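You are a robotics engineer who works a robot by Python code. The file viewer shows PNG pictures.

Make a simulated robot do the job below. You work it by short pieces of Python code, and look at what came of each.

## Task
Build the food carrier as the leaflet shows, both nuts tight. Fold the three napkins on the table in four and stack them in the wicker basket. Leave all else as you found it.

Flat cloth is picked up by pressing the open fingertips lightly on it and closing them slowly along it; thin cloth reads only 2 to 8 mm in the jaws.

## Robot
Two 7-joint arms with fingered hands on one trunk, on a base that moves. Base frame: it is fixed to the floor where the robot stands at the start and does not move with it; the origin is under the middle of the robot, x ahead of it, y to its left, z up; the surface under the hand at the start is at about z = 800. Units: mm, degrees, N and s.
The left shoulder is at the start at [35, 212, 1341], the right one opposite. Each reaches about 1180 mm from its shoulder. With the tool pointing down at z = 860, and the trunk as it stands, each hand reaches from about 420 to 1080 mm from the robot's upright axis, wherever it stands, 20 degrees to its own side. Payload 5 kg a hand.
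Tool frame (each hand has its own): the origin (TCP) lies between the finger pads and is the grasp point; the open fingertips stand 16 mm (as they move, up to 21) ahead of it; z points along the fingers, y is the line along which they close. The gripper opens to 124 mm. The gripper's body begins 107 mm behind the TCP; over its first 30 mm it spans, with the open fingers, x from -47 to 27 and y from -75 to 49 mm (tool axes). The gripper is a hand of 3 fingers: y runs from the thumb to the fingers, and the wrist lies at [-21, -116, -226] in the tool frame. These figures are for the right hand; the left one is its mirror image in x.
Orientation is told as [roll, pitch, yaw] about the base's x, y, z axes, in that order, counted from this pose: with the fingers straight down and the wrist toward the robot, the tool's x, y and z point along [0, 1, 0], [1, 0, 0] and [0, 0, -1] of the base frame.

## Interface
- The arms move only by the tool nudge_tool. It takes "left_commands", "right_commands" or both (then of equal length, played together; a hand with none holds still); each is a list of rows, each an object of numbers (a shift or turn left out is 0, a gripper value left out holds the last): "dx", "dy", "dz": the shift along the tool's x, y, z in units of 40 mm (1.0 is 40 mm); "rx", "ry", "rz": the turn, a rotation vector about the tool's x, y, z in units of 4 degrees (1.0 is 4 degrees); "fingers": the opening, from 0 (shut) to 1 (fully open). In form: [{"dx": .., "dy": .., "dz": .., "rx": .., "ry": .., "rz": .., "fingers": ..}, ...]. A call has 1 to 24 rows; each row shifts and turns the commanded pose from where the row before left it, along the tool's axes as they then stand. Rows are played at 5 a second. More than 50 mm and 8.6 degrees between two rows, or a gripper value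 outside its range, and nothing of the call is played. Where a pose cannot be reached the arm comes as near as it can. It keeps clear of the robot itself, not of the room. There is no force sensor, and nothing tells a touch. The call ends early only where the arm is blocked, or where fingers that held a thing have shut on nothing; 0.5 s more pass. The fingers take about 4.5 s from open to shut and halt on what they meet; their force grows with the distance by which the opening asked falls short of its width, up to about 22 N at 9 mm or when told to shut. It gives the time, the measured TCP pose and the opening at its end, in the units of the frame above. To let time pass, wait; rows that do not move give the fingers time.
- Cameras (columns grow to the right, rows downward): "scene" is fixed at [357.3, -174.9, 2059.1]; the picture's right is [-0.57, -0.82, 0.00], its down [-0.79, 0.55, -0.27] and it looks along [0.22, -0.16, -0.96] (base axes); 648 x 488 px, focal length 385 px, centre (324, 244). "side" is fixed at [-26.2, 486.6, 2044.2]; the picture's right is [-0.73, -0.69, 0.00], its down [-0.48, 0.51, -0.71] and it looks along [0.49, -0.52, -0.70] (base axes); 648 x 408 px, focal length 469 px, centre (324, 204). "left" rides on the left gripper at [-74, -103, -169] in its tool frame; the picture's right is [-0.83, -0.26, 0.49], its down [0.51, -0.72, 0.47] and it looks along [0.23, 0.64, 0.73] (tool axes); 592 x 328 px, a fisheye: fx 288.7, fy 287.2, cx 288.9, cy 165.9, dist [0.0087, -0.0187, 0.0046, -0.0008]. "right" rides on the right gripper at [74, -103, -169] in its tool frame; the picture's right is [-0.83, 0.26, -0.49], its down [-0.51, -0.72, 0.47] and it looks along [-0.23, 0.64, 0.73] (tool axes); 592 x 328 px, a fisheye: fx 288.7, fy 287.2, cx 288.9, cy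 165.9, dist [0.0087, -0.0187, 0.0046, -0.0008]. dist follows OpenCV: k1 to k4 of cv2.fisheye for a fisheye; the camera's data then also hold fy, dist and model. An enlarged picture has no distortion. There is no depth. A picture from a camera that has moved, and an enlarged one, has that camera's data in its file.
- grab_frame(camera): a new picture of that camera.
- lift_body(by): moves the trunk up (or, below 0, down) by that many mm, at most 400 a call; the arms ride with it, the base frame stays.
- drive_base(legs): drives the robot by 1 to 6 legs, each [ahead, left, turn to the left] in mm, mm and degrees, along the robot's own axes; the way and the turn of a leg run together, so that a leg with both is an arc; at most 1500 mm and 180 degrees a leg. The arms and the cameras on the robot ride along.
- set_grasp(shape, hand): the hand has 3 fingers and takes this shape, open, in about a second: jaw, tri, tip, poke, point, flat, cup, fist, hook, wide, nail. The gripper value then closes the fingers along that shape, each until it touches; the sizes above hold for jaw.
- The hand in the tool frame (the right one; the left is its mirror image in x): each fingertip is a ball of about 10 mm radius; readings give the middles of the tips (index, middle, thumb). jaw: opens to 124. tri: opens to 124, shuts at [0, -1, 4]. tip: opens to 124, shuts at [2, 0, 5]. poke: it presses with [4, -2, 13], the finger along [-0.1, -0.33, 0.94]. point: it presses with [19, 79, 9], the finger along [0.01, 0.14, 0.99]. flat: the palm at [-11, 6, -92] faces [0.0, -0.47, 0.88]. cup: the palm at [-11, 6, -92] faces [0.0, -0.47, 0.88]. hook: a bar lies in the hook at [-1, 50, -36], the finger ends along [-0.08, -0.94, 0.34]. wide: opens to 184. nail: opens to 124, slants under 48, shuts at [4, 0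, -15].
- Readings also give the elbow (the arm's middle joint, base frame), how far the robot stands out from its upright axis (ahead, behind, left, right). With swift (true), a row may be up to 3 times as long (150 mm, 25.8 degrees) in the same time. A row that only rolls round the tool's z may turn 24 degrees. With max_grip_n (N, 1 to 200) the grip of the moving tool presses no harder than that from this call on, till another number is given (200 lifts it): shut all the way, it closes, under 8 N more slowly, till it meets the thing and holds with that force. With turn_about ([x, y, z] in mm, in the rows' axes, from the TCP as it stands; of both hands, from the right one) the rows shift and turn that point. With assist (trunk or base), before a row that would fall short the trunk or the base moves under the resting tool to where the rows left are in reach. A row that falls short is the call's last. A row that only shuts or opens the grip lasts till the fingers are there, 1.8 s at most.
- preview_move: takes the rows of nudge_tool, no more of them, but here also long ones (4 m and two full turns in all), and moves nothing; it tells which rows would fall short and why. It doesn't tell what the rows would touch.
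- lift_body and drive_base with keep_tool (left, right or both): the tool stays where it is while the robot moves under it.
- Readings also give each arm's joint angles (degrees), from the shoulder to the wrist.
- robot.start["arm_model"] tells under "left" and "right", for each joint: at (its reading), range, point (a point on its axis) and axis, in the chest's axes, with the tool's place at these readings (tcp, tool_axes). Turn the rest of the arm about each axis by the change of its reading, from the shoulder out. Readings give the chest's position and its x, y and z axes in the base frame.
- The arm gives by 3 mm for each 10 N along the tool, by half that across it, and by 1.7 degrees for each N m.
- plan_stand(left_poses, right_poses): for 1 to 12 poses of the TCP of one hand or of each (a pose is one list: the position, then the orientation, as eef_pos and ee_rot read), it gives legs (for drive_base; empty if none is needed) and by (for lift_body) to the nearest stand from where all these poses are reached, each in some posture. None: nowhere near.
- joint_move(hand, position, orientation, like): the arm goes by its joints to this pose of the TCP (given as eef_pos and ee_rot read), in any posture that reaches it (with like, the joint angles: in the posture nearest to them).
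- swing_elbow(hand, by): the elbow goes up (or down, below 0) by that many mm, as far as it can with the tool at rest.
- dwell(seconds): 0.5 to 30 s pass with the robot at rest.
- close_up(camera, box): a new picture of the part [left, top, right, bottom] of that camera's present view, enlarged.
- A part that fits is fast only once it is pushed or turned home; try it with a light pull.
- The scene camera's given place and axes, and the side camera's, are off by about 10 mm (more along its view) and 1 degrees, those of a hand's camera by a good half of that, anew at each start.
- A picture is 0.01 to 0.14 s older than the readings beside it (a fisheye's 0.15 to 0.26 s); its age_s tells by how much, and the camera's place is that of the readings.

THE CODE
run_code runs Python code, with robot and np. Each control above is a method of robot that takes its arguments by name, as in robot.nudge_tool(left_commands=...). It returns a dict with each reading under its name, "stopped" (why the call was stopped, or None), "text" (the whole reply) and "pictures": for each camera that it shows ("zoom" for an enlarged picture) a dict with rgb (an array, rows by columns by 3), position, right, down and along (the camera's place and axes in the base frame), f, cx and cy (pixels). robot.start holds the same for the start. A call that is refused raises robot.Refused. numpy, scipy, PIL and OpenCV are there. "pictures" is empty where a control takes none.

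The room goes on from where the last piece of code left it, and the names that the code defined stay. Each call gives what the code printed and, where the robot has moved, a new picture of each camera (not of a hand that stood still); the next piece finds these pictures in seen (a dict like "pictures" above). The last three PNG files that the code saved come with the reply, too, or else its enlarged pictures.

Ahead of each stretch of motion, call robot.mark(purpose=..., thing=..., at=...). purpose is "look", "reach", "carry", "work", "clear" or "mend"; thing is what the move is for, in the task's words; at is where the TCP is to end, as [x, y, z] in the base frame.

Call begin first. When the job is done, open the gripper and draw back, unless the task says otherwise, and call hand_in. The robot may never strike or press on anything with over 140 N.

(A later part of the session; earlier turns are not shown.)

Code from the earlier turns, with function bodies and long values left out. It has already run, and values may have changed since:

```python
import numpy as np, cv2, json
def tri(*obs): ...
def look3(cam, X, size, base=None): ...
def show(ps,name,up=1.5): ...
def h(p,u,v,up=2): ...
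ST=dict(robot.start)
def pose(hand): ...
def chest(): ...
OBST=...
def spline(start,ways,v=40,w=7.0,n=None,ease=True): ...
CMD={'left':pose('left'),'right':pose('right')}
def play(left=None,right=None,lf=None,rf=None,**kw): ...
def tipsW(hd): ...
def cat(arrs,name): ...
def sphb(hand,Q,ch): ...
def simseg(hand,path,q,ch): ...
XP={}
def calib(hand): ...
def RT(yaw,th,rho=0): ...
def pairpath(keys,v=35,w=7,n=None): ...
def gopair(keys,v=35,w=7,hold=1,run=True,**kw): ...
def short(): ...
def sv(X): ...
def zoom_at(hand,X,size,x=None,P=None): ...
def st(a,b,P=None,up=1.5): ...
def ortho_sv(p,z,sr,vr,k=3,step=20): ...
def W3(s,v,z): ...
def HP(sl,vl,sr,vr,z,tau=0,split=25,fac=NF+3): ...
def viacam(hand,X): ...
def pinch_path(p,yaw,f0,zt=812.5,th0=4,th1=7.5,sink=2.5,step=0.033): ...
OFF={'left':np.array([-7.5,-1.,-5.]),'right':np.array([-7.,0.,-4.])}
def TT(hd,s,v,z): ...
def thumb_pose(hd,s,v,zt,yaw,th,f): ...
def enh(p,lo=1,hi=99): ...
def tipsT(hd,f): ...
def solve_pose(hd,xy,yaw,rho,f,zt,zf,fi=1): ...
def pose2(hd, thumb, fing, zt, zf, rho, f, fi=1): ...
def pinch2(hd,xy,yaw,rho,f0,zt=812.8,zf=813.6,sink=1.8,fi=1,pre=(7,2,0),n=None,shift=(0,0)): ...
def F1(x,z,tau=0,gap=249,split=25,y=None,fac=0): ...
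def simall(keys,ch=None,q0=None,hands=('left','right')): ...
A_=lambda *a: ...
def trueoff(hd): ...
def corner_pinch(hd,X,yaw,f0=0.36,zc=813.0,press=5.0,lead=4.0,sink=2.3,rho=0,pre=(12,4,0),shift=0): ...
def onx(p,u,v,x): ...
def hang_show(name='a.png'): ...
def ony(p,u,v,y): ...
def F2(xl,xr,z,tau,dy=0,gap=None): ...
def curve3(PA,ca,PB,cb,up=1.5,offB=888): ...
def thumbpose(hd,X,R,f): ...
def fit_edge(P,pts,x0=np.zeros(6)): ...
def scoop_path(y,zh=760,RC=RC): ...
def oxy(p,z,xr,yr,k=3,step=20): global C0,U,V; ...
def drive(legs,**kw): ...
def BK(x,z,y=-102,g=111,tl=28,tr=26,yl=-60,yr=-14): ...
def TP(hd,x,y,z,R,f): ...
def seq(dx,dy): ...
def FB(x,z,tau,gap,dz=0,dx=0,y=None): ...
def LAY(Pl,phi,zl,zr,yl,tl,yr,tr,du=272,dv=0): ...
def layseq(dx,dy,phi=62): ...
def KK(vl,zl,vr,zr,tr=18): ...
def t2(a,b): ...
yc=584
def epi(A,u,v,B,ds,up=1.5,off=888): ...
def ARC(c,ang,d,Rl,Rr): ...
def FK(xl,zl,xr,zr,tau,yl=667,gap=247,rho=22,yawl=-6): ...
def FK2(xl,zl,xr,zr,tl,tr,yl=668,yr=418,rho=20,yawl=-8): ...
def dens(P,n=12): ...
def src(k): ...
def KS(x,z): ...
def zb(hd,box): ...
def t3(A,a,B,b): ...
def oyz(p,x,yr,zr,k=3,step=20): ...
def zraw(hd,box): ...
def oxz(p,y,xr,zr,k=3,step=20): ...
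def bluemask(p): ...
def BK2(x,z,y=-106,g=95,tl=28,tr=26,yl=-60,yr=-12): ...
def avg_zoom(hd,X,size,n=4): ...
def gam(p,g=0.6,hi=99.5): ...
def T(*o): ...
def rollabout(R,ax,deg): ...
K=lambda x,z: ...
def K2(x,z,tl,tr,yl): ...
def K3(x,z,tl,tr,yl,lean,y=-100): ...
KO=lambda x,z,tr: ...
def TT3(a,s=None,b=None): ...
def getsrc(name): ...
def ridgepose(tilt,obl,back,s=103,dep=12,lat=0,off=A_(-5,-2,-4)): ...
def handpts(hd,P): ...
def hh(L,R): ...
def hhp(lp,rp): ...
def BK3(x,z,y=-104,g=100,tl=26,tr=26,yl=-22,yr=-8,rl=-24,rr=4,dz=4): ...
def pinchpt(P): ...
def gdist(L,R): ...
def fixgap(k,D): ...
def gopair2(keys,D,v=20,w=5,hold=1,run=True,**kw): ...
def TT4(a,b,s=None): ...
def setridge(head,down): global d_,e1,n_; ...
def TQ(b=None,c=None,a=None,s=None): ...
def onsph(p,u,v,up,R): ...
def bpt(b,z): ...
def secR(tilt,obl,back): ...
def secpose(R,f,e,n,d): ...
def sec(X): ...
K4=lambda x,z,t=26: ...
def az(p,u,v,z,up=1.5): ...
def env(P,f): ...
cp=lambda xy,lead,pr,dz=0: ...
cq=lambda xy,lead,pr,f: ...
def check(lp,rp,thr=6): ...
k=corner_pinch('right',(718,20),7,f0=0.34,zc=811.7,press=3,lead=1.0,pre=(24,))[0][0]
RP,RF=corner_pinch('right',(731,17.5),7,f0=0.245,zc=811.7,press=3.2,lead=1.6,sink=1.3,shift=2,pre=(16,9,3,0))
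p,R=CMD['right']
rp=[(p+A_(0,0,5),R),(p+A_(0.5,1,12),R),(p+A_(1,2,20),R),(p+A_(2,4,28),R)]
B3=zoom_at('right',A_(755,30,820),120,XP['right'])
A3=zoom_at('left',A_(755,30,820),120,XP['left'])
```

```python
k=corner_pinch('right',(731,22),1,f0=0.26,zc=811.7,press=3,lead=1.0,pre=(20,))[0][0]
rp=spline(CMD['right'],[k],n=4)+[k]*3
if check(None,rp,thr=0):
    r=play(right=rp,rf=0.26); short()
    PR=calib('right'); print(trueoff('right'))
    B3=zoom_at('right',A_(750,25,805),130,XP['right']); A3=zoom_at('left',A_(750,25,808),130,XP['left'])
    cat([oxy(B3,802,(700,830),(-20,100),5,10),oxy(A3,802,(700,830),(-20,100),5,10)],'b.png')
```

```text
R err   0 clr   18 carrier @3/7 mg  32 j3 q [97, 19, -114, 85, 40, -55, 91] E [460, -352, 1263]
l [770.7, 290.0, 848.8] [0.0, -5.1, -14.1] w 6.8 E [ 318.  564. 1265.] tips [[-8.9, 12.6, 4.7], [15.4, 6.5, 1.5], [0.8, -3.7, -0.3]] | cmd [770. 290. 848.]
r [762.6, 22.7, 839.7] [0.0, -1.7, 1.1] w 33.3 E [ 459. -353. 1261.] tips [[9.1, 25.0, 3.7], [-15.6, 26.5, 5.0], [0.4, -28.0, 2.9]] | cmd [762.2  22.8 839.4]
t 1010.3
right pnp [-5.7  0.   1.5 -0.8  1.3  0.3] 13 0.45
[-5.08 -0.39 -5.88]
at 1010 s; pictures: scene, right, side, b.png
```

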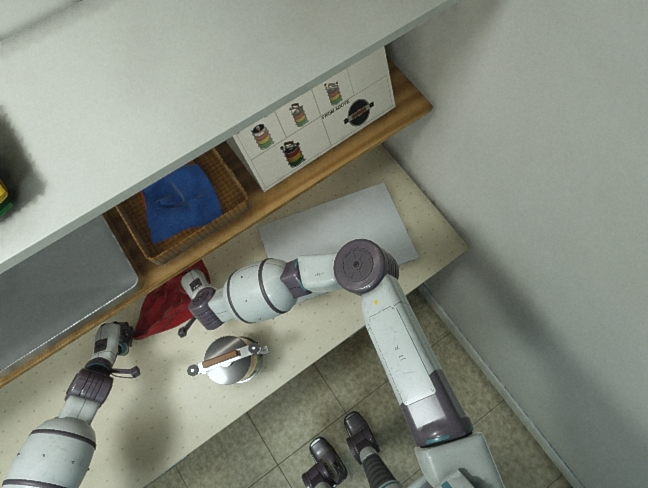

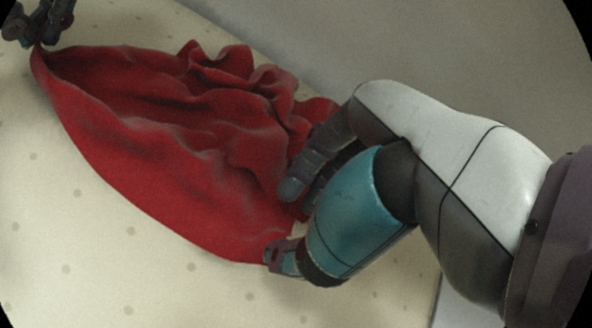

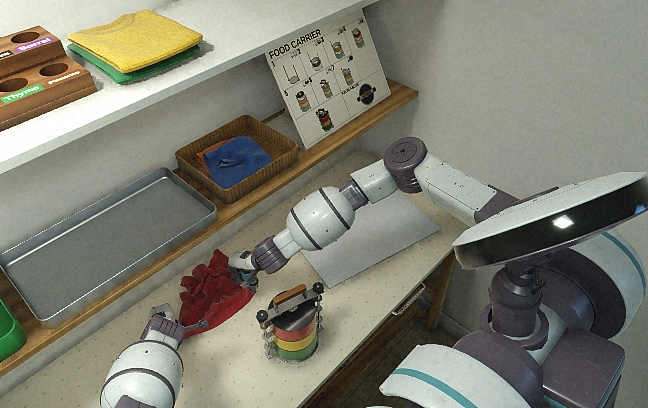

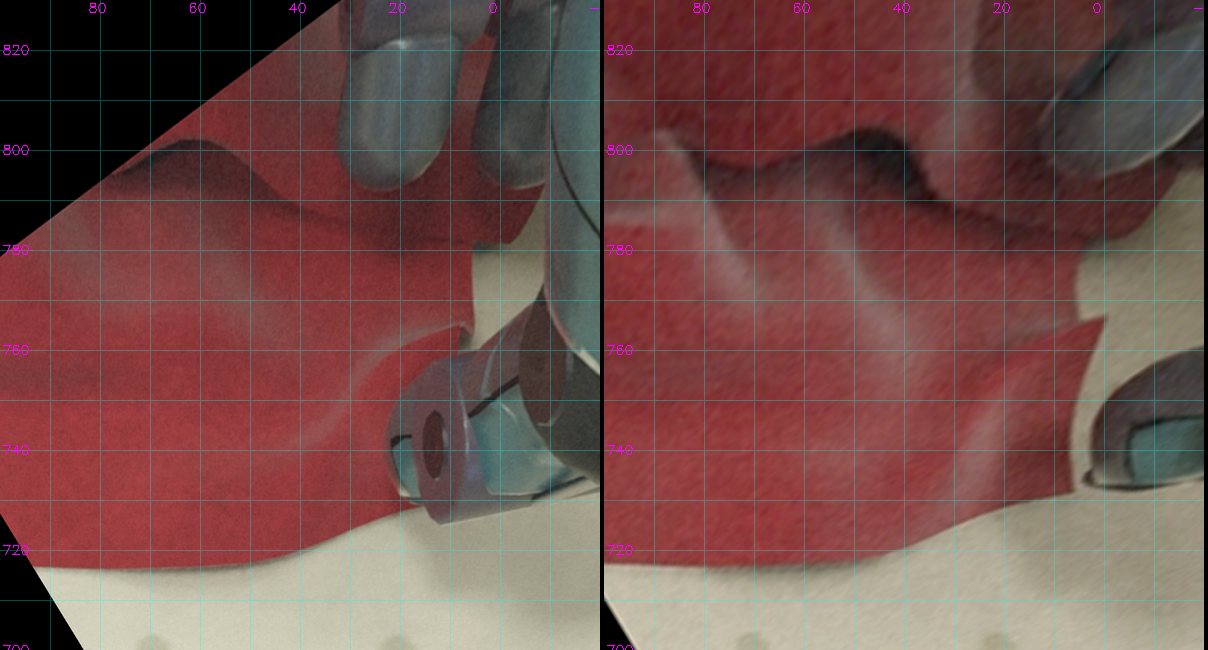

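```python
OFF['right']=A_(-4.8,-0.4,-5.7)
RP,RF=corner_pinch('right',(732.5,22),1,f0=0.172,zc=811.7,press=3.4,lead=0.8,pre=(16,9,3,0))
p0,R0p=RP[3]
cl=[(p0+A_(-s,0,-z),R0p) for s,z in((2.8,0.2),(5.6,0.4),(8.5,0.7),(11.5,1.0),(14.5,1.3),(17,1.5),(17,1.5))]
print([(p+R@A_(74,-103,-169)).round().tolist() for p,R in cl[-1:]])
if check(None,RP[:4]+cl,thr=-8):
    r=play(right=RP[:4]+[RP[3]],rf=0.172); print('give',(pose('right')[0]-CMD['right'][0]).round(1),(tipsW('right')+OFF['right']).round(1))
    r=play(right=cl+[cl[-1]],rf=[0.0]+[None]*6+[0.0]); short(); print(r['stopped'])
    B3=zoom_at('right',A_(745,25,806),110,XP['right']); A3=zoom_at('left',A_(745,25,808),110,XP['left']); show([gam(B3,0.6),gam(A3,0.6)],'b.png',1.2)
```

```text
[[632.0, 95.0, 983.0]]
R err   0 clr  -12 carrier @9/11 mg  33 j3 q [95, 19, -114, 87, 36, -56, 93] E [456, -356, 1248]
TOO CLOSE
at 1010 s; pictures: scene, side
```

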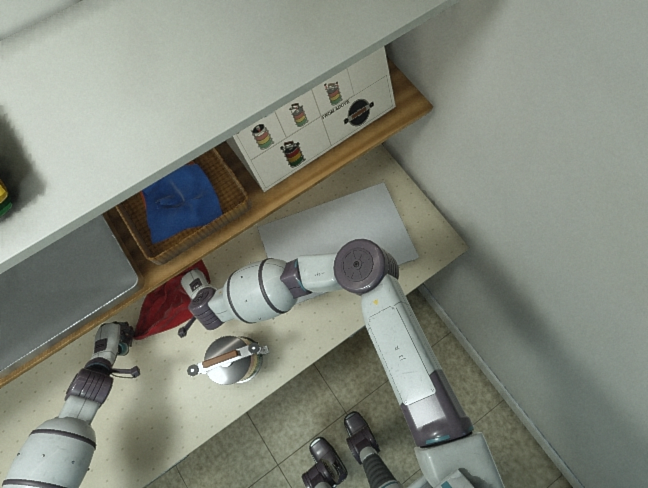

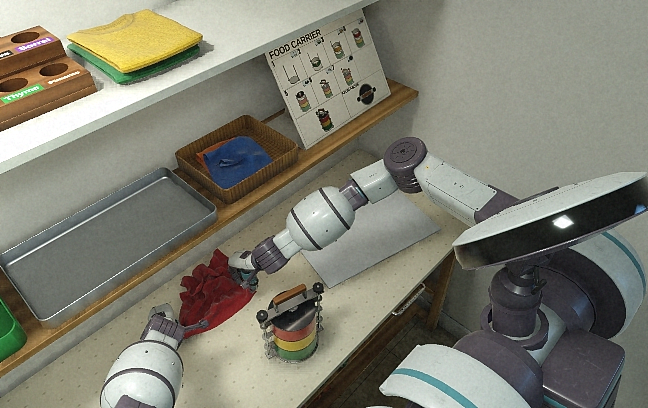

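```python
zs=look3('side',[540,40,930],380); zc_=look3('scene',[540,40,980],280)
print('nutL',tri(h(zs,356,310,1.45),h(zc_,1194-940,487,1.45)),'nutR',tri(h(zs,598,188,1.45),h(zc_,1614-940,333,1.45)))
for z in(950,960,970,980):
    a=np.array([az(zc_,u-940,v,z,1.45) for u,v in((1440,247),(1274,420),(1425,587),(1596,420))]); b=np.array([az(zs,u,v,z,1.45) for u,v in((382,283),(490,381),(589,292),(470,204))])
    def circ(P): 
        M=np.c_[2*P[:,:2],np.ones(len(P))]; s=np.linalg.lstsq(M,(P[:,:2]**2).sum(1),rcond=None)[0]; return s[:2].round(),round(np.sqrt(s[2]+s[:2]@s[:2]))
    print(z,circ(a),circ(b))
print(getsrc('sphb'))
```

```text
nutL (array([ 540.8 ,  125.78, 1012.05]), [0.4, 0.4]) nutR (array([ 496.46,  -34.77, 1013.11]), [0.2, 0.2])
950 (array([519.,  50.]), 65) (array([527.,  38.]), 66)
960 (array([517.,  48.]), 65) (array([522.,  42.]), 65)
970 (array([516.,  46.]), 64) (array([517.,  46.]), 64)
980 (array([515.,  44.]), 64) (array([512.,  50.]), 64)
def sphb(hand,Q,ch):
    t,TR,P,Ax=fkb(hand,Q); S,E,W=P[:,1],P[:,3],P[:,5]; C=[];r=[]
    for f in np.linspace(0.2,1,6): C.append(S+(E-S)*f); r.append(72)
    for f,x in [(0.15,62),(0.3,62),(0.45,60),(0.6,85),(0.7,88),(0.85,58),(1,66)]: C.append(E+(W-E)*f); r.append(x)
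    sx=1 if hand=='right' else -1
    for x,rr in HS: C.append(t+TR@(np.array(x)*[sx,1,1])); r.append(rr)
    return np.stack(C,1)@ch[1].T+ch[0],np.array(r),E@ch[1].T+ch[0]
at 1010 s; pictures: 2338_zoom.png, 2339_zoom.png
```

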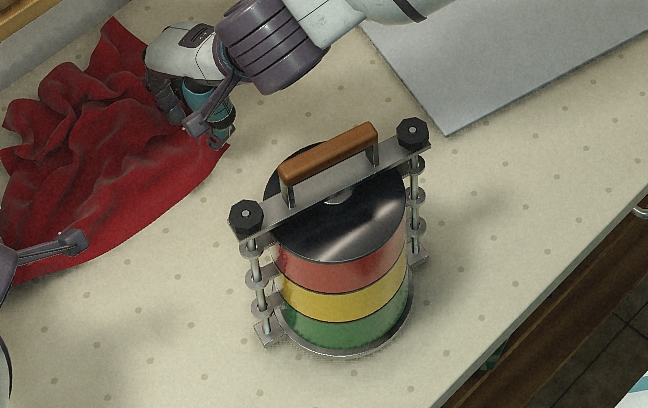

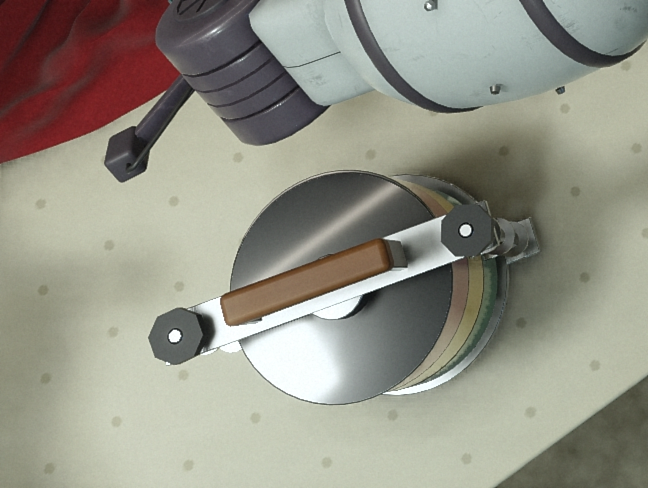

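```python
OBST.pop('carrier',None)
for i,(a,b) in enumerate(((65,24),(58,42),(42,58),(24,65))): OBST['carrier%d'%i]=([517-a,46-b,800],[517+a,46+b,975])
OBST['barL']=([518,80,800],[552,125,1002]); OBST['barR']=([486,-30,800],[520,15,1002])
if check(None,RP[:4]+cl,thr=3):
    r=play(right=RP[:4]+[RP[3]],rf=0.172); print('give',(pose('right')[0]-CMD['right'][0]).round(1),(tipsW('right')+OFF['right']).round(1))
    r=play(right=cl+[cl[-1]],rf=[0.0]+[None]*6+[0.0]); short(); print(r['stopped'])
    B3=zoom_at('right',A_(745,25,806),110,XP['right']); A3=zoom_at('left',A_(745,25,808),110,XP['left']); show([gam(B3,0.6),gam(A3,0.6)],'b.png',1.2)
else:
    Q=simseg('right',RP[:4]+cl,ST['right_joint angles'],chest())[0]; C,rr,E=sphb('right',Q[None],chest()); print(np.c_[C[0].round(),rr][10:])
```

```text
R err   0 clr   11 carrier0@9/11 mg  33 j3 q [95, 19, -114, 87, 36, -56, 93] E [456, -356, 1248]
give [-0.3 -0.2  1.3] [[771.6  30.9 811.1]
 [772.    6.5 811.6]
 [738.8  23.  812.1]]
l [770.4, 290.0, 848.8] [0.0, -5.1, -14.1] w 6.8 E [ 318.  565. 1264.] tips [[-8.9, 12.6, 4.7], [15.4, 6.5, 1.5], [0.8, -3.7, -0.3]] | cmd [770. 290. 848.]
r [743.1, 22.9, 820.8] [0.0, -2.0, 1.1] w 0.0 E [ 456. -357. 1249.] tips [[10.2, 8.1, 5.6], [-16.1, 6.6, 5.2], [0.1, -5.5, 3.2]] | cmd [741.8  22.8 817.5]
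t 1013.7
None
at 1014 s; pictures: scene, right, side, b.png
```

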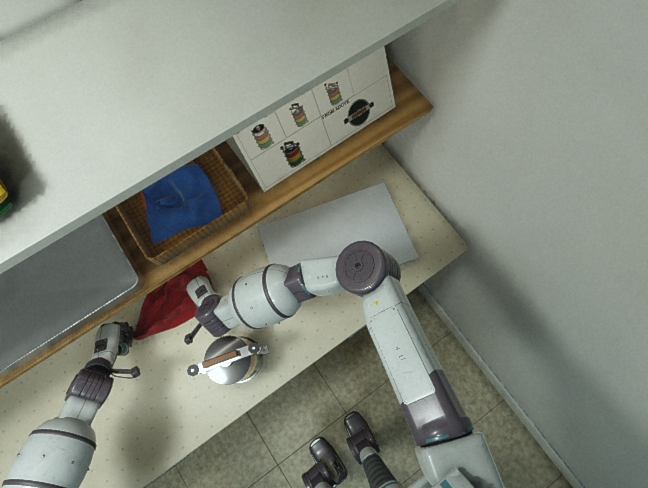

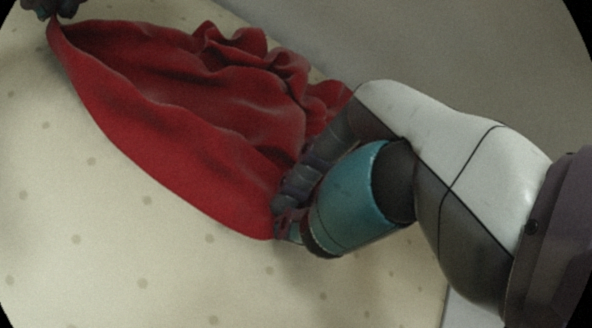

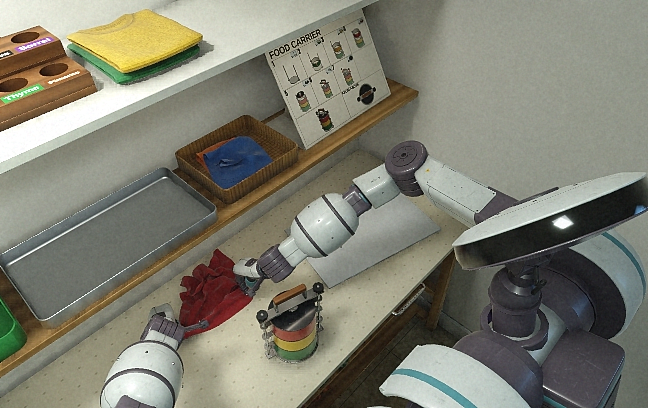

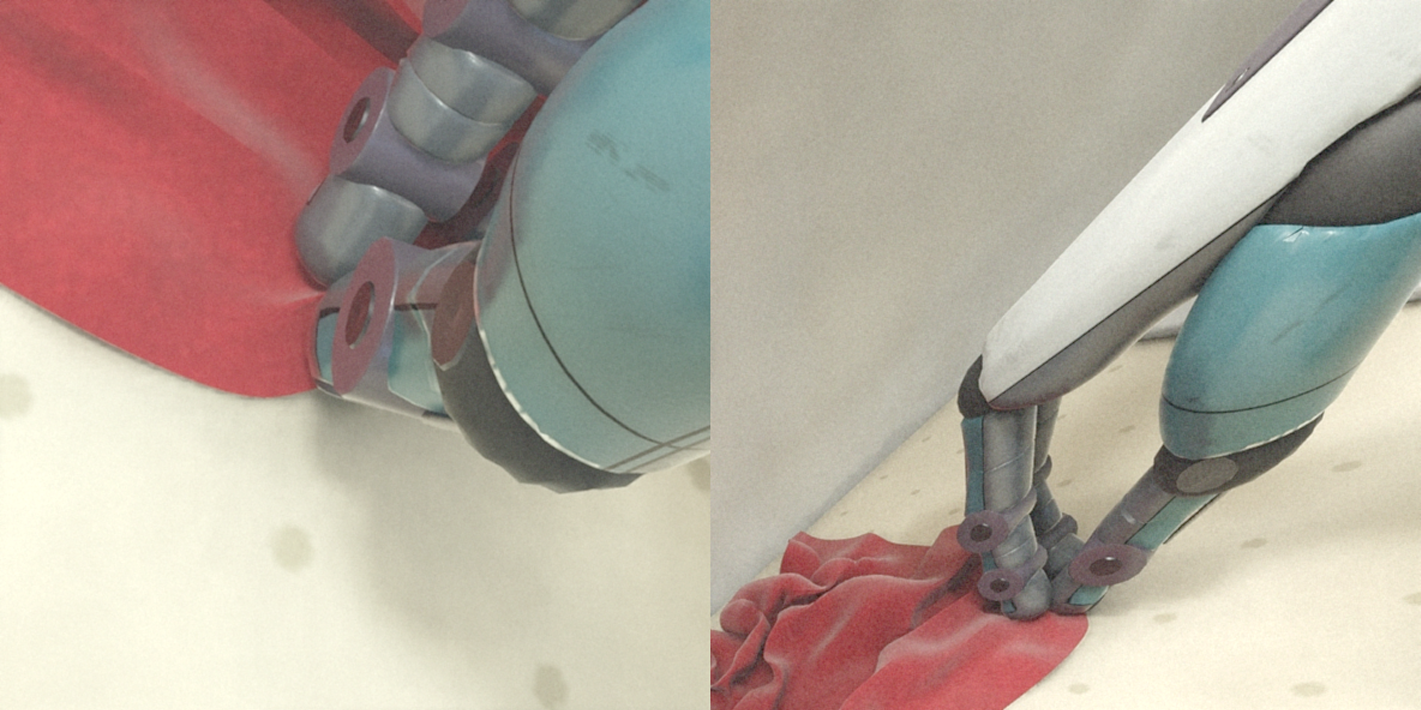

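```python
p,R=CMD['right']
rp=[(p+A_(0,0,7),R),(p+A_(1,1,14),R),(p+A_(3,2,22),R),(p+A_(6,4,30),R)]
r=play(right=rp+[rp[-1]]); print(r['stopped'],ST['right_fingertips'],ST['right_width'])
B3=zoom_at('right',A_(745,30,820),120,XP['right']); A3=zoom_at('left',A_(745,30,820),120,XP['left']); show([gam(B3,0.6),gam(A3,0.6)],'b.png',1.2)
```

```text
None [[9.4, 6.0, 5.9], [-15.9, 4.7, 5.1], [-1.4, -4.5, 2.8]] 0.0
at 1015 s; pictures: scene, right, side, b.png
```

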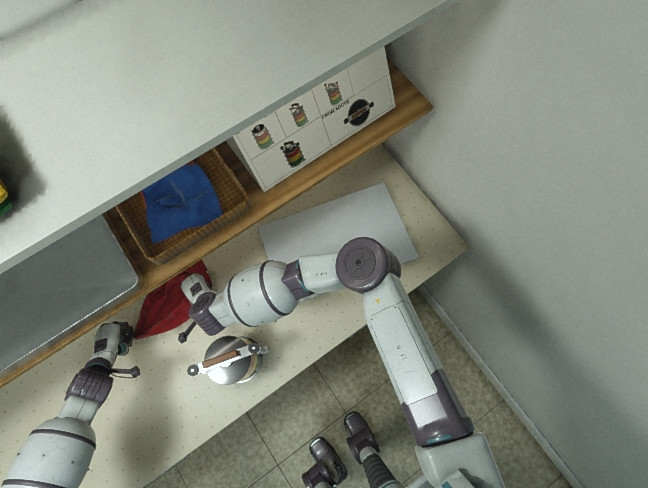

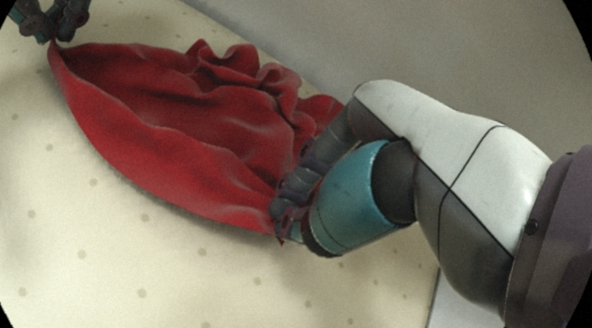

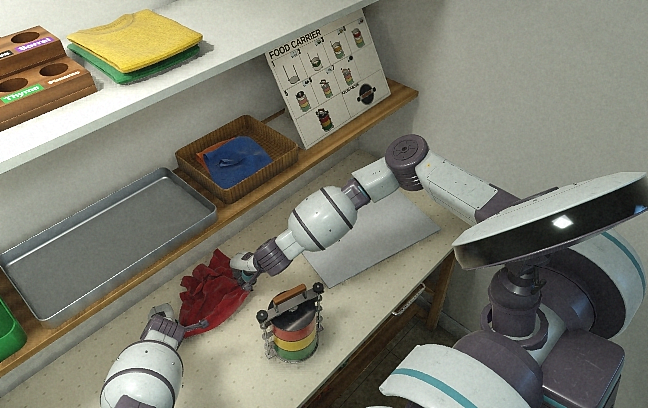

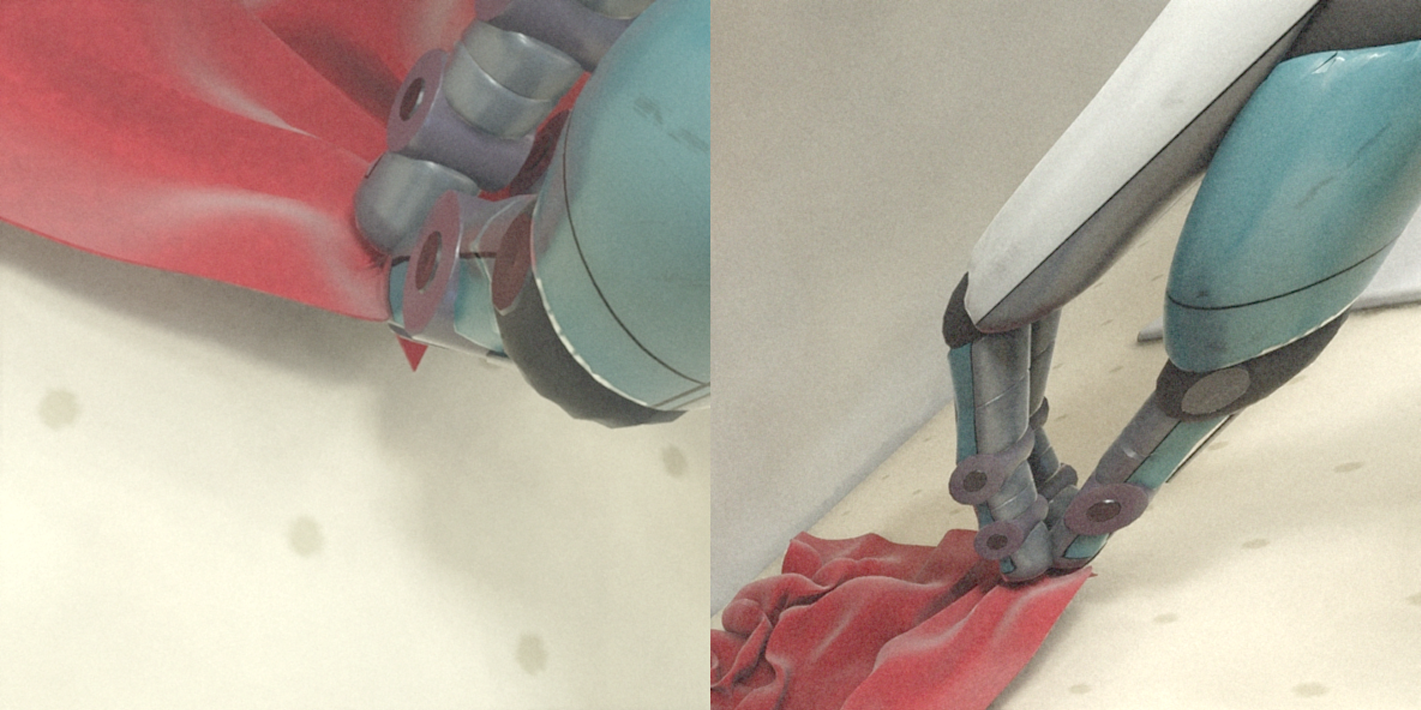

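```python
def PP(x,yc,z,g,t,yl=-13,yr=8,dz=0,dx=0): return ((A_(x+dx,yc+g/2,z+dz),RT(yl,t)),(A_(x,yc-g/2,z),RT(yr,t)))
keys=[PP(752,172,915,260,3,-14,3,dx=12),PP(735,190,985,258,10,-14,6,dx=5),PP(690,202,1050,258,17),PP(645,205,1118,260,18)]
simall([('k%d'%i,k) for i,k in enumerate(keys)]+[('base',(-183,374,0))])
robot.mark(purpose='work',thing='red napkin: lift it by two corners to hang flat',at=[645,75,1118])
gopair(keys,v=20,w=4,hold=3)
A=zb('left',[200,130,560,328]); B=zb('right',[20,130,380,328]); zs=look3('side',[650,205,960],460)
show([gam(A,0.6),gam(B,0.6)],'a.png',1.2); show([gam(zs,0.7)],'b.png',1.4)
```

```text
l k0      err   0 clr   19 shelf   @2/3 mg  38 j3 q [100, 57, -108, 94, 57, -34, 44] E [305, 581, 1305]
l k1      err   0 clr   14 shelf   @2/3 mg  39 j3 q [103, 65, -106, 103, 50, -34, 48] E [250, 618, 1321]
l k2      err   0 clr   -4 shelf   @1/4 mg  28 j4 q [104, 75, -102, 115, 41, -35, 55] E [178, 652, 1329]
l k3      err   0 clr   24 shelf   @0/4 mg  20 j4 q [109, 81, -100, 123, 48, -40, 50] E [128, 668, 1342]
l base    (-183, 374, 0) clr 74 tray [ 462.  709. 1118.]
r k0      err   0 clr   30 handle  @0/3 mg  34 j3 q [102, 20, -112, 91, 42, -59, 89] E [463, -361, 1305]
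r k1      err   0 clr   15 shelf   @2/3 mg  35 j3 q [106, 21, -110, 100, 37, -63, 93] E [461, -374, 1338]
r k2      err   0 clr    2 shelf   @0/3 mg  32 j4 q [110, 24, -109, 111, 31, -70, 98] E [454, -390, 1368]
r k3      err   0 clr   26 shelf   @0/4 mg  24 j4 q [115, 25, -106, 119, 35, -76, 99] E [446, -399, 1408]
r base    (-183, 374, 0) clr 76 tray [ 462.  449. 1118.]
rows 17
L err   0 clr   -6 shelf   @9/17 mg  20 j4 q [109, 81, -100, 123, 48, -40, 50] E [128, 668, 1342]
TOO CLOSE
R err   0 clr   -4 shelf   @9/17 mg  24 j4 q [115, 25, -106, 119, 35, -76, 99] E [446, -400, 1408]
TOO CLOSE
at 1015 s; pictures: scene, side, a.png, b.png
```

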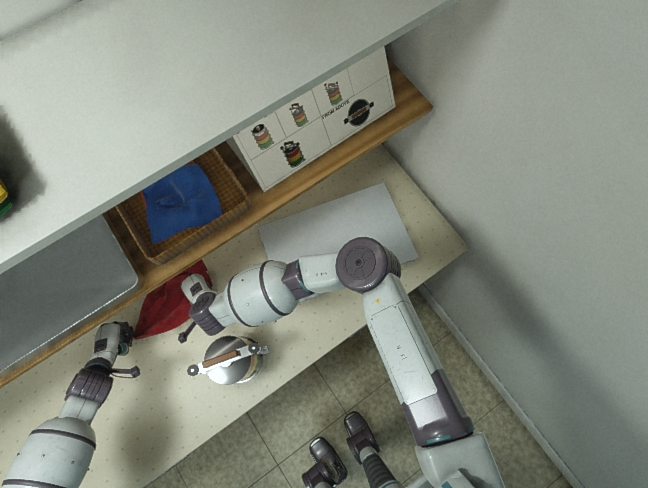

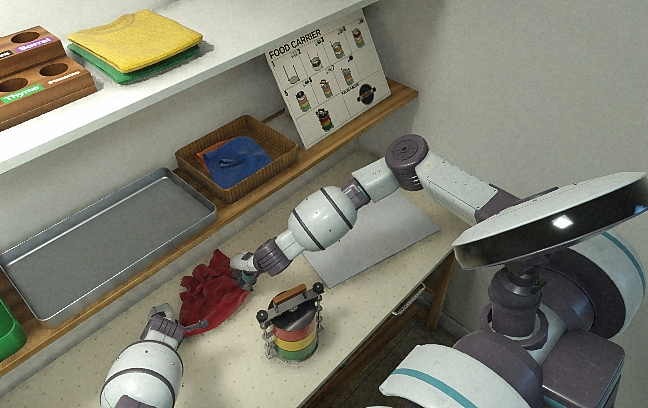

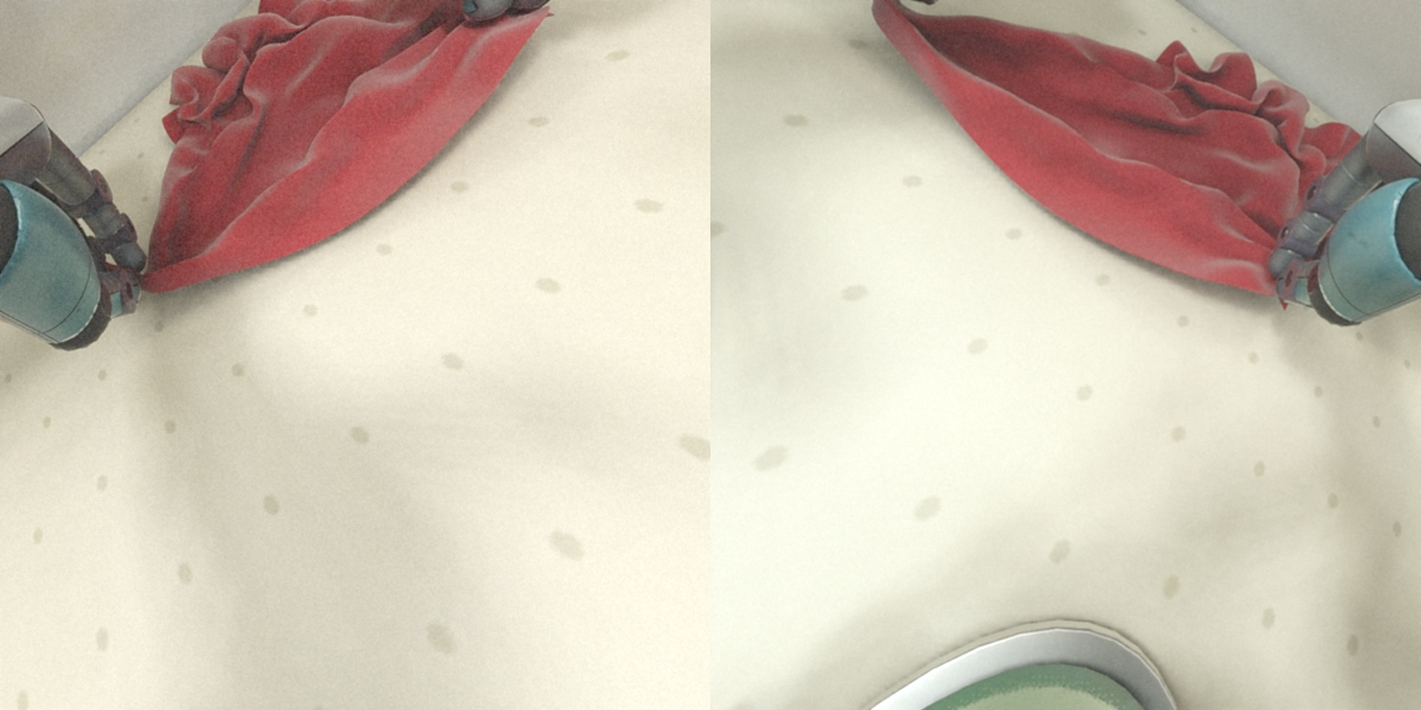

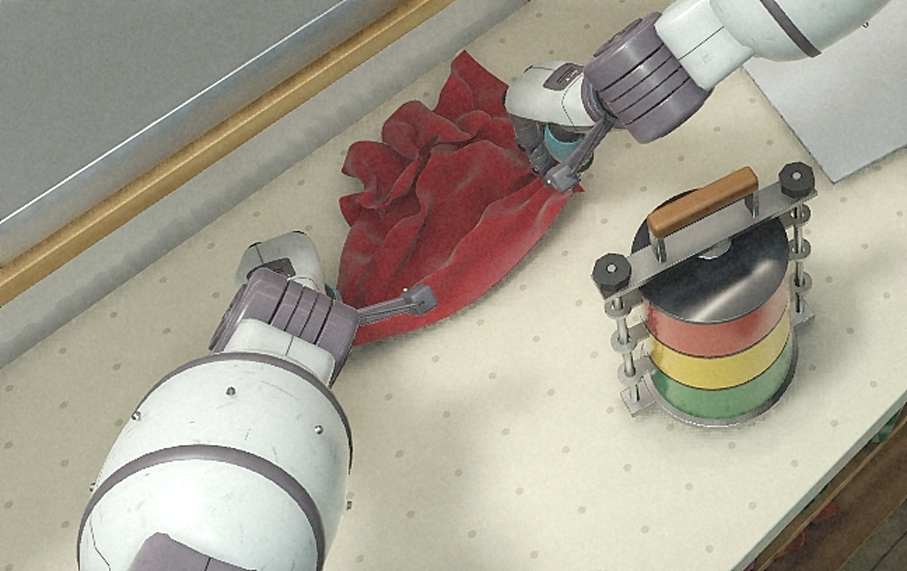

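```python
keys=[PP(745,170,905,261,4,-14,3,dx=8),PP(716,186,965,260,12,-14,6,dx=2),PP(670,200,1030,260,18),PP(640,205,1118,262,17)]
gopair(keys,v=20,w=4,hold=3)
A=zb('left',[200,130,560,328]); B=zb('right',[20,130,380,328]); zs=look3('side',[650,205,960],460)
show([gam(A,0.6),gam(B,0.6)],'a.png',1.2); show([gam(zs,0.7)],'b.png',1.4)
```

```text
rows 17
L err   0 clr   27 shelf   @8/17 mg  20 j4 q [108, 82, -98, 123, 50, -41, 48] E [125, 668, 1340]
R err   0 clr   25 handle  @0/17 mg  24 j4 q [115, 25, -106, 119, 36, -77, 98] E [446, -401, 1407]
l [640.2, 335.8, 1118.8] [0.0, -17.0, -13.2] w 3.1 E [ 125.  669. 1339.] tips [[-8.4, 11.7, 5.5], [15.0, 4.8, 1.7], [1.4, -4.7, 0.7]] | cmd [ 640.  336. 1118.]
r [639.8, 73.8, 1118.0] [0.0, -16.9, 8.0] w 0.0 E [ 445. -401. 1407.] tips [[9.4, 6.0, 5.9], [-15.9, 4.7, 5.1], [-1.4, -4.5, 2.8]] | cmd [ 640.   74. 1118.]
t 1019.0
at 1021 s; pictures: scene, right, left, side, a.png, b.png
```

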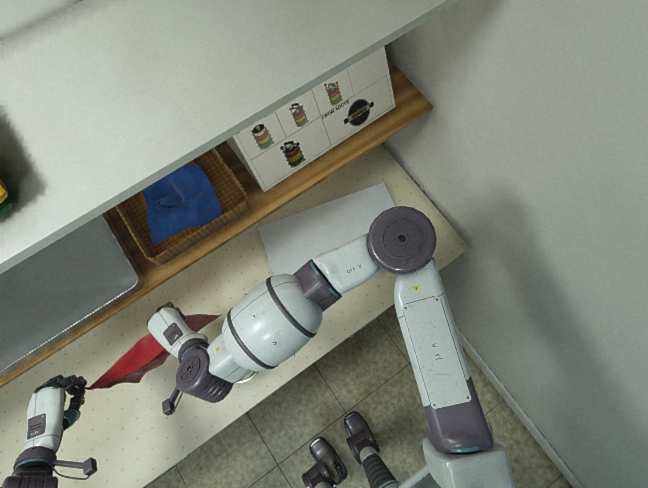

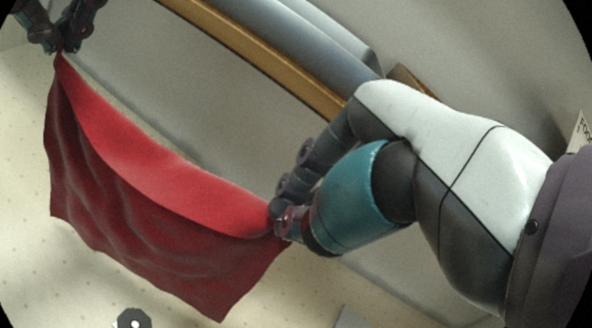

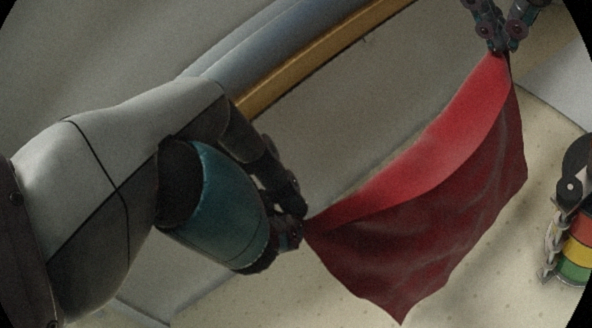

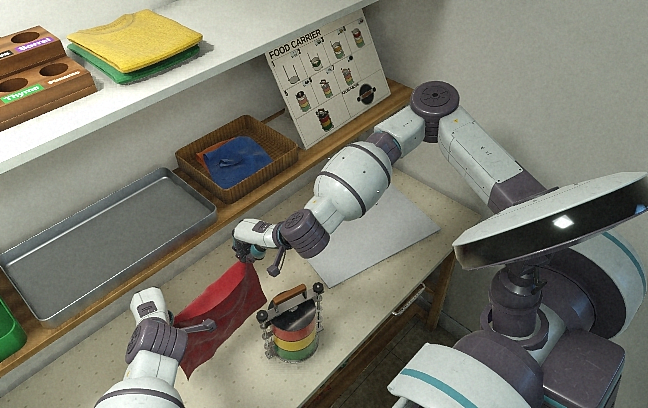

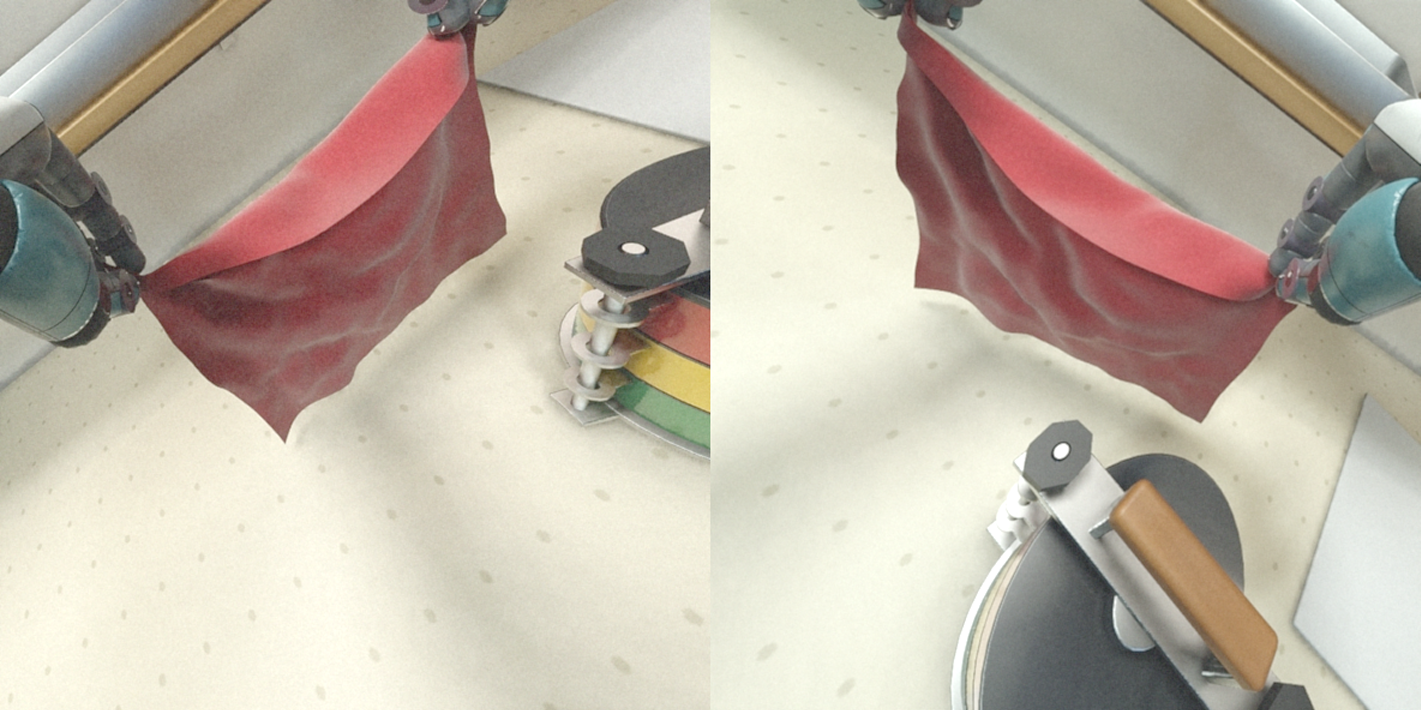

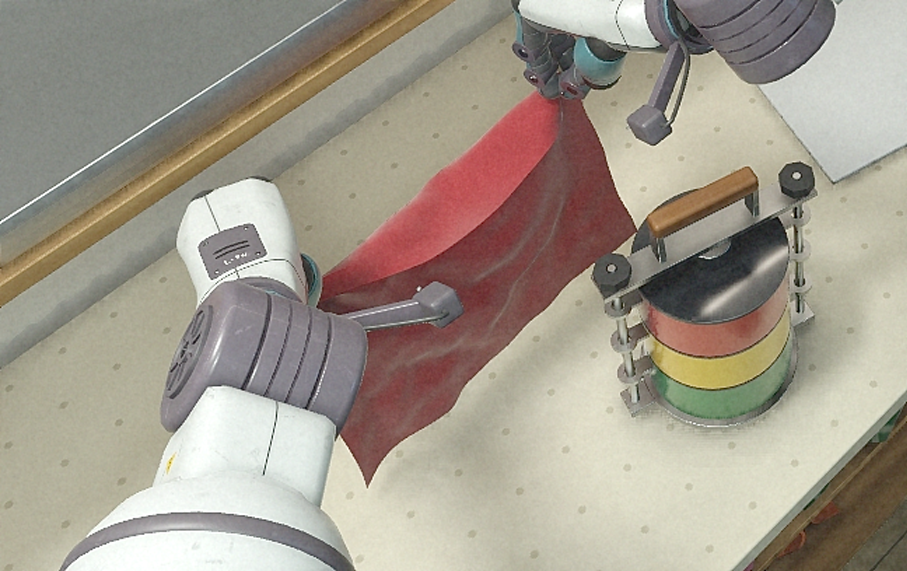

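```python
PL=calib('left'); PR=calib('right'); OFF['left']=trueoff('left'); OFF['right']=trueoff('right'); print(OFF)
A=zb('left',[200,130,560,328]); B=zb('right',[20,130,380,328])
def st2(a,b,up=1.2,w=711): return T(h(A,*a,up),h(B,b[0]-w,b[1],up))
gl=pose('left')[0]+OFF['left']; gr=pose('right')[0]+OFF['right']; print(gl.round(),gr.round())
gp=gl; BL=st2((286,443),(915,288)); gp=gr; BR=st2((507,233),(1201,422)); print(np.linalg.norm(BL-BR))
A1=zoom_at('right',gl,110,XP['right']); B1=zoom_at('left',gr,110,XP['left']); show([gam(A1,0.6),gam(B1,0.6)],'a.png',1.2)
A2=zoom_at('left',gl,90,XP['left']); B2=zoom_at('right',gr,90,XP['right']); show([gam(A2,0.6),gam(B2,0.6)],'b.png',1.2)
```

```text
left pnp [ 2.8  0.4 -2.   0.5  0.6  0.1] 20 0.33
right pnp [-3.  -1.2  3.1 -0.9  1.3  0.1] 27 0.47
{'left': array([-3.76, -1.1 , -3.83]), 'right': array([-0.71, -1.22, -4.14])}
[ 636.  335. 1115.] [ 639.   73. 1114.]
[631.7 331.2 823.2] [5.7, 5.7] d from grip 292
[658.1  21.  836.4] [6.4, 6.4] d from grip 283
311.62376204480785
at 1021 s; pictures: a.png, b.png
```

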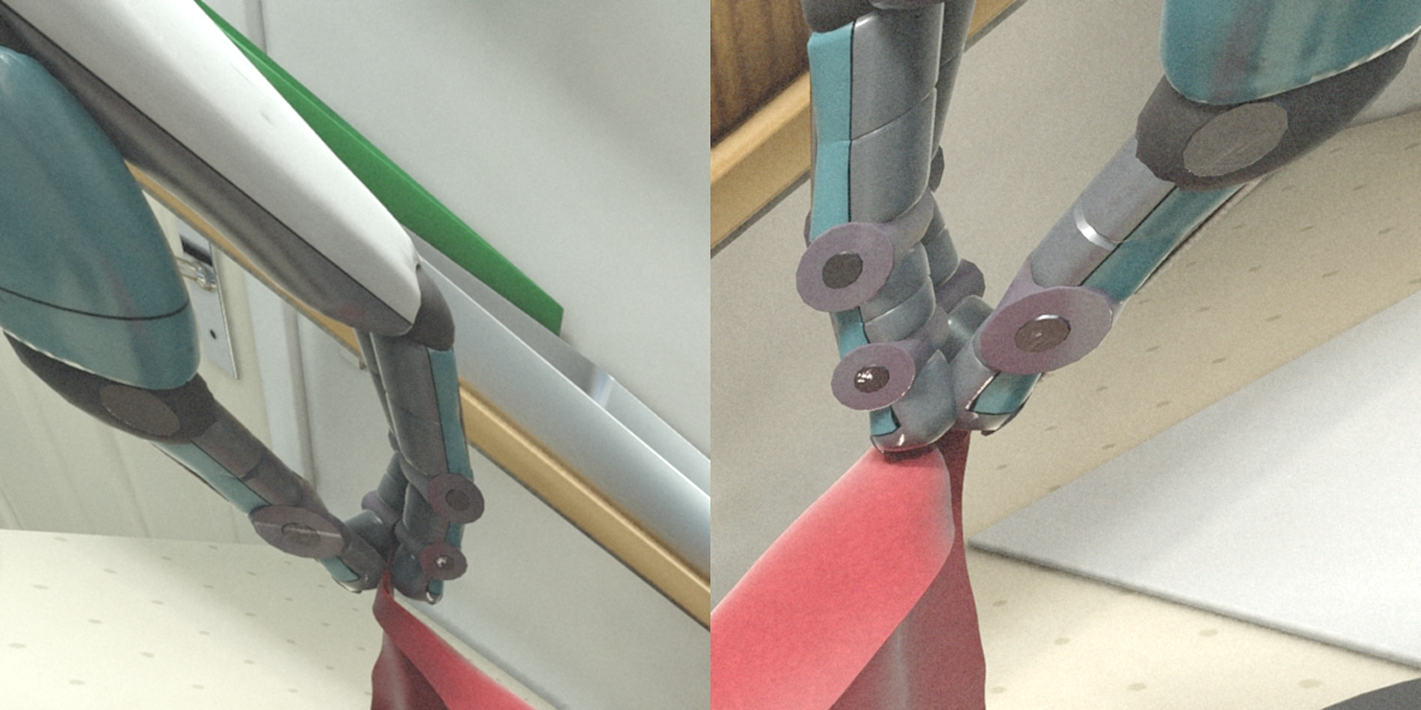

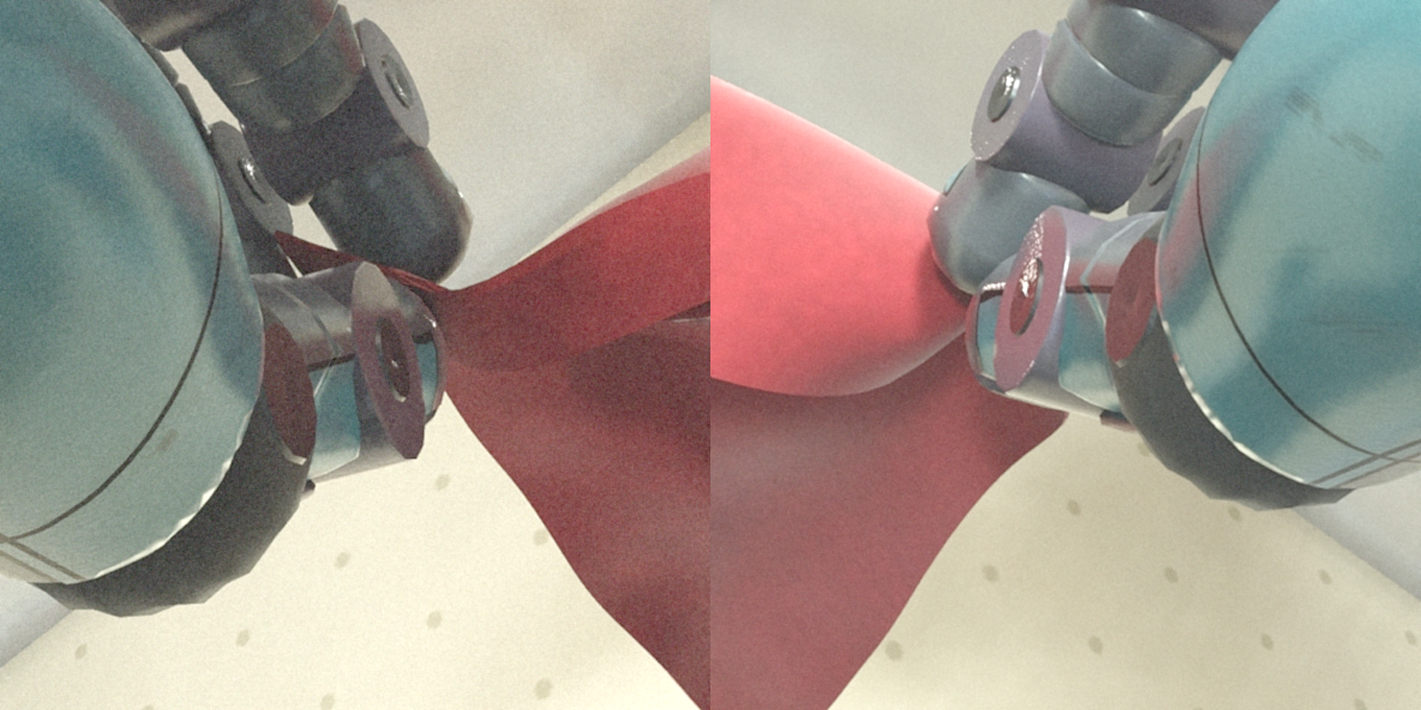

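```python
robot.mark(purpose='carry',thing='red napkin: to the free part of the table',at=[457,448,1118])
drive([[-189,371,0]]); short()
def FR(xl,zl,xr,zr,t,g=263,yl=-13,yr=10): return ((A_(xl,yc+g/2,zl),RT(yl,t)),(A_(xr,yc-g/2,zr),RT(yr,t)))
yc=562
keys=[FR(385,1116,383,1106,10),FR(348,1095,346,1082,6),FR(350,1058,348,1045,5)]
robot.mark(purpose='work',thing='red napkin: first fold',at=[384,430,826])
gopair(keys,v=18,w=4,hold=3)
PL=calib('left'); PR=calib('right'); OFF['left']=trueoff('left'); OFF['right']=trueoff('right'); print(OFF)
A=zb('left',[200,130,560,328]); B=zb('right',[20,130,380,328]); zs=look3('side',[370,562,880],480)
show([gam(A,0.6),gam(B,0.6)],'a.png',1.2); show([gam(zs,0.7)],'b.png',1.4)
```

```text
drive None [-27.7  -8.2  -0.9] -> [-208.1, 367.6, -0.5]
l [457.1, 715.8, 1118.8] [0.1, -17.0, -12.8] w 3.1 E [ -61. 1046. 1339.] tips [[-8.4, 11.7, 5.5], [15.0, 4.8, 1.7], [1.4, -4.7, 0.7]] | cmd [ 457.1  715.8 1118.8]
r [458.9, 454.2, 1117.8] [0.1, -16.9, 8.4] w 0.0 E [ 267.  -21. 1407.] tips [[9.4, 6.0, 5.9], [-15.9, 4.7, 5.1], [-1.4, -4.5, 2.8]] | cmd [ 458.9  454.2 1117.8]
t 1025.2
rows 11
L err   0 clr  260 shelf   @0/11 mg   9 j4 q [104, 85, -99, 133, 52, -51, 49] E [-91, 1051, 1335]
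R err   0 clr  259 shelf   @0/11 mg  13 j4 q [111, 27, -108, 129, 42, -79, 101] E [265, -39, 1377]
l [349.5, 695.6, 1057.4] [-0.1, -5.1, -13.2] w 3.1 E [ -93. 1053. 1334.] tips [[-8.4, 11.7, 5.5], [15.0, 4.8, 1.7], [1.4, -4.7, 0.7]] | cmd [ 350.   693.5 1058. ]
r [347.5, 431.8, 1045.4] [-0.1, -5.0, 10.0] w 0.0 E [ 263.  -37. 1378.] tips [[9.4, 6.0, 5.9], [-15.9, 4.7, 5.1], [-1.4, -4.5, 2.8]] | cmd [ 348.   430.5 1045. ]
t 1028.9
left pnp [-0.9  1.2 -2.3  0.3  0.5 -0.2] 19 0.34
right pnp [-5.2 -1.7  3.6 -1.   1.1  0.3] 24 0.5
{'left': array([-7.12, -0.95, -2.65]), 'right': array([-4.04, -1.91, -3.62])}
Traceback (most recent call last):
  File "code476", line 9, in <module>
    A=zb('left',[200,130,560,328]); B=zb('right',[20,130,380,328]); zs=look3('side',[370,562,880],480)
                                                                       ~~~~~^^^^^^^^^^^^^^^^^^^^^^^^^^
  File "code10", line 12, in look3
    return cuf(cam,[max(0,uv[0]-h),max(0,uv[1]-h),min(W,uv[0]+h),min(H,uv[1]+h)])
  File "code10", line 5, in cuf
    def cuf(cam,box): return fx(cam,cu(cam,box))
                                    ~~^^^^^^^^^
  File "code6", line 6, in cu
    return robot.close_up(camera=cam,box=[float(b) for b in box])['pictures']['zoom']
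           ~~~~~~~~~~~~~~^^^^^^^^^^^^^^^^^^^^^^^^^^^^^^^^^^^^^^^^
Refused: 415.37641998146086 is not a number from 0 to 408
at 1030 s; pictures: scene, right, left, side, 2386_zoom.png, 2387_zoom.png
```

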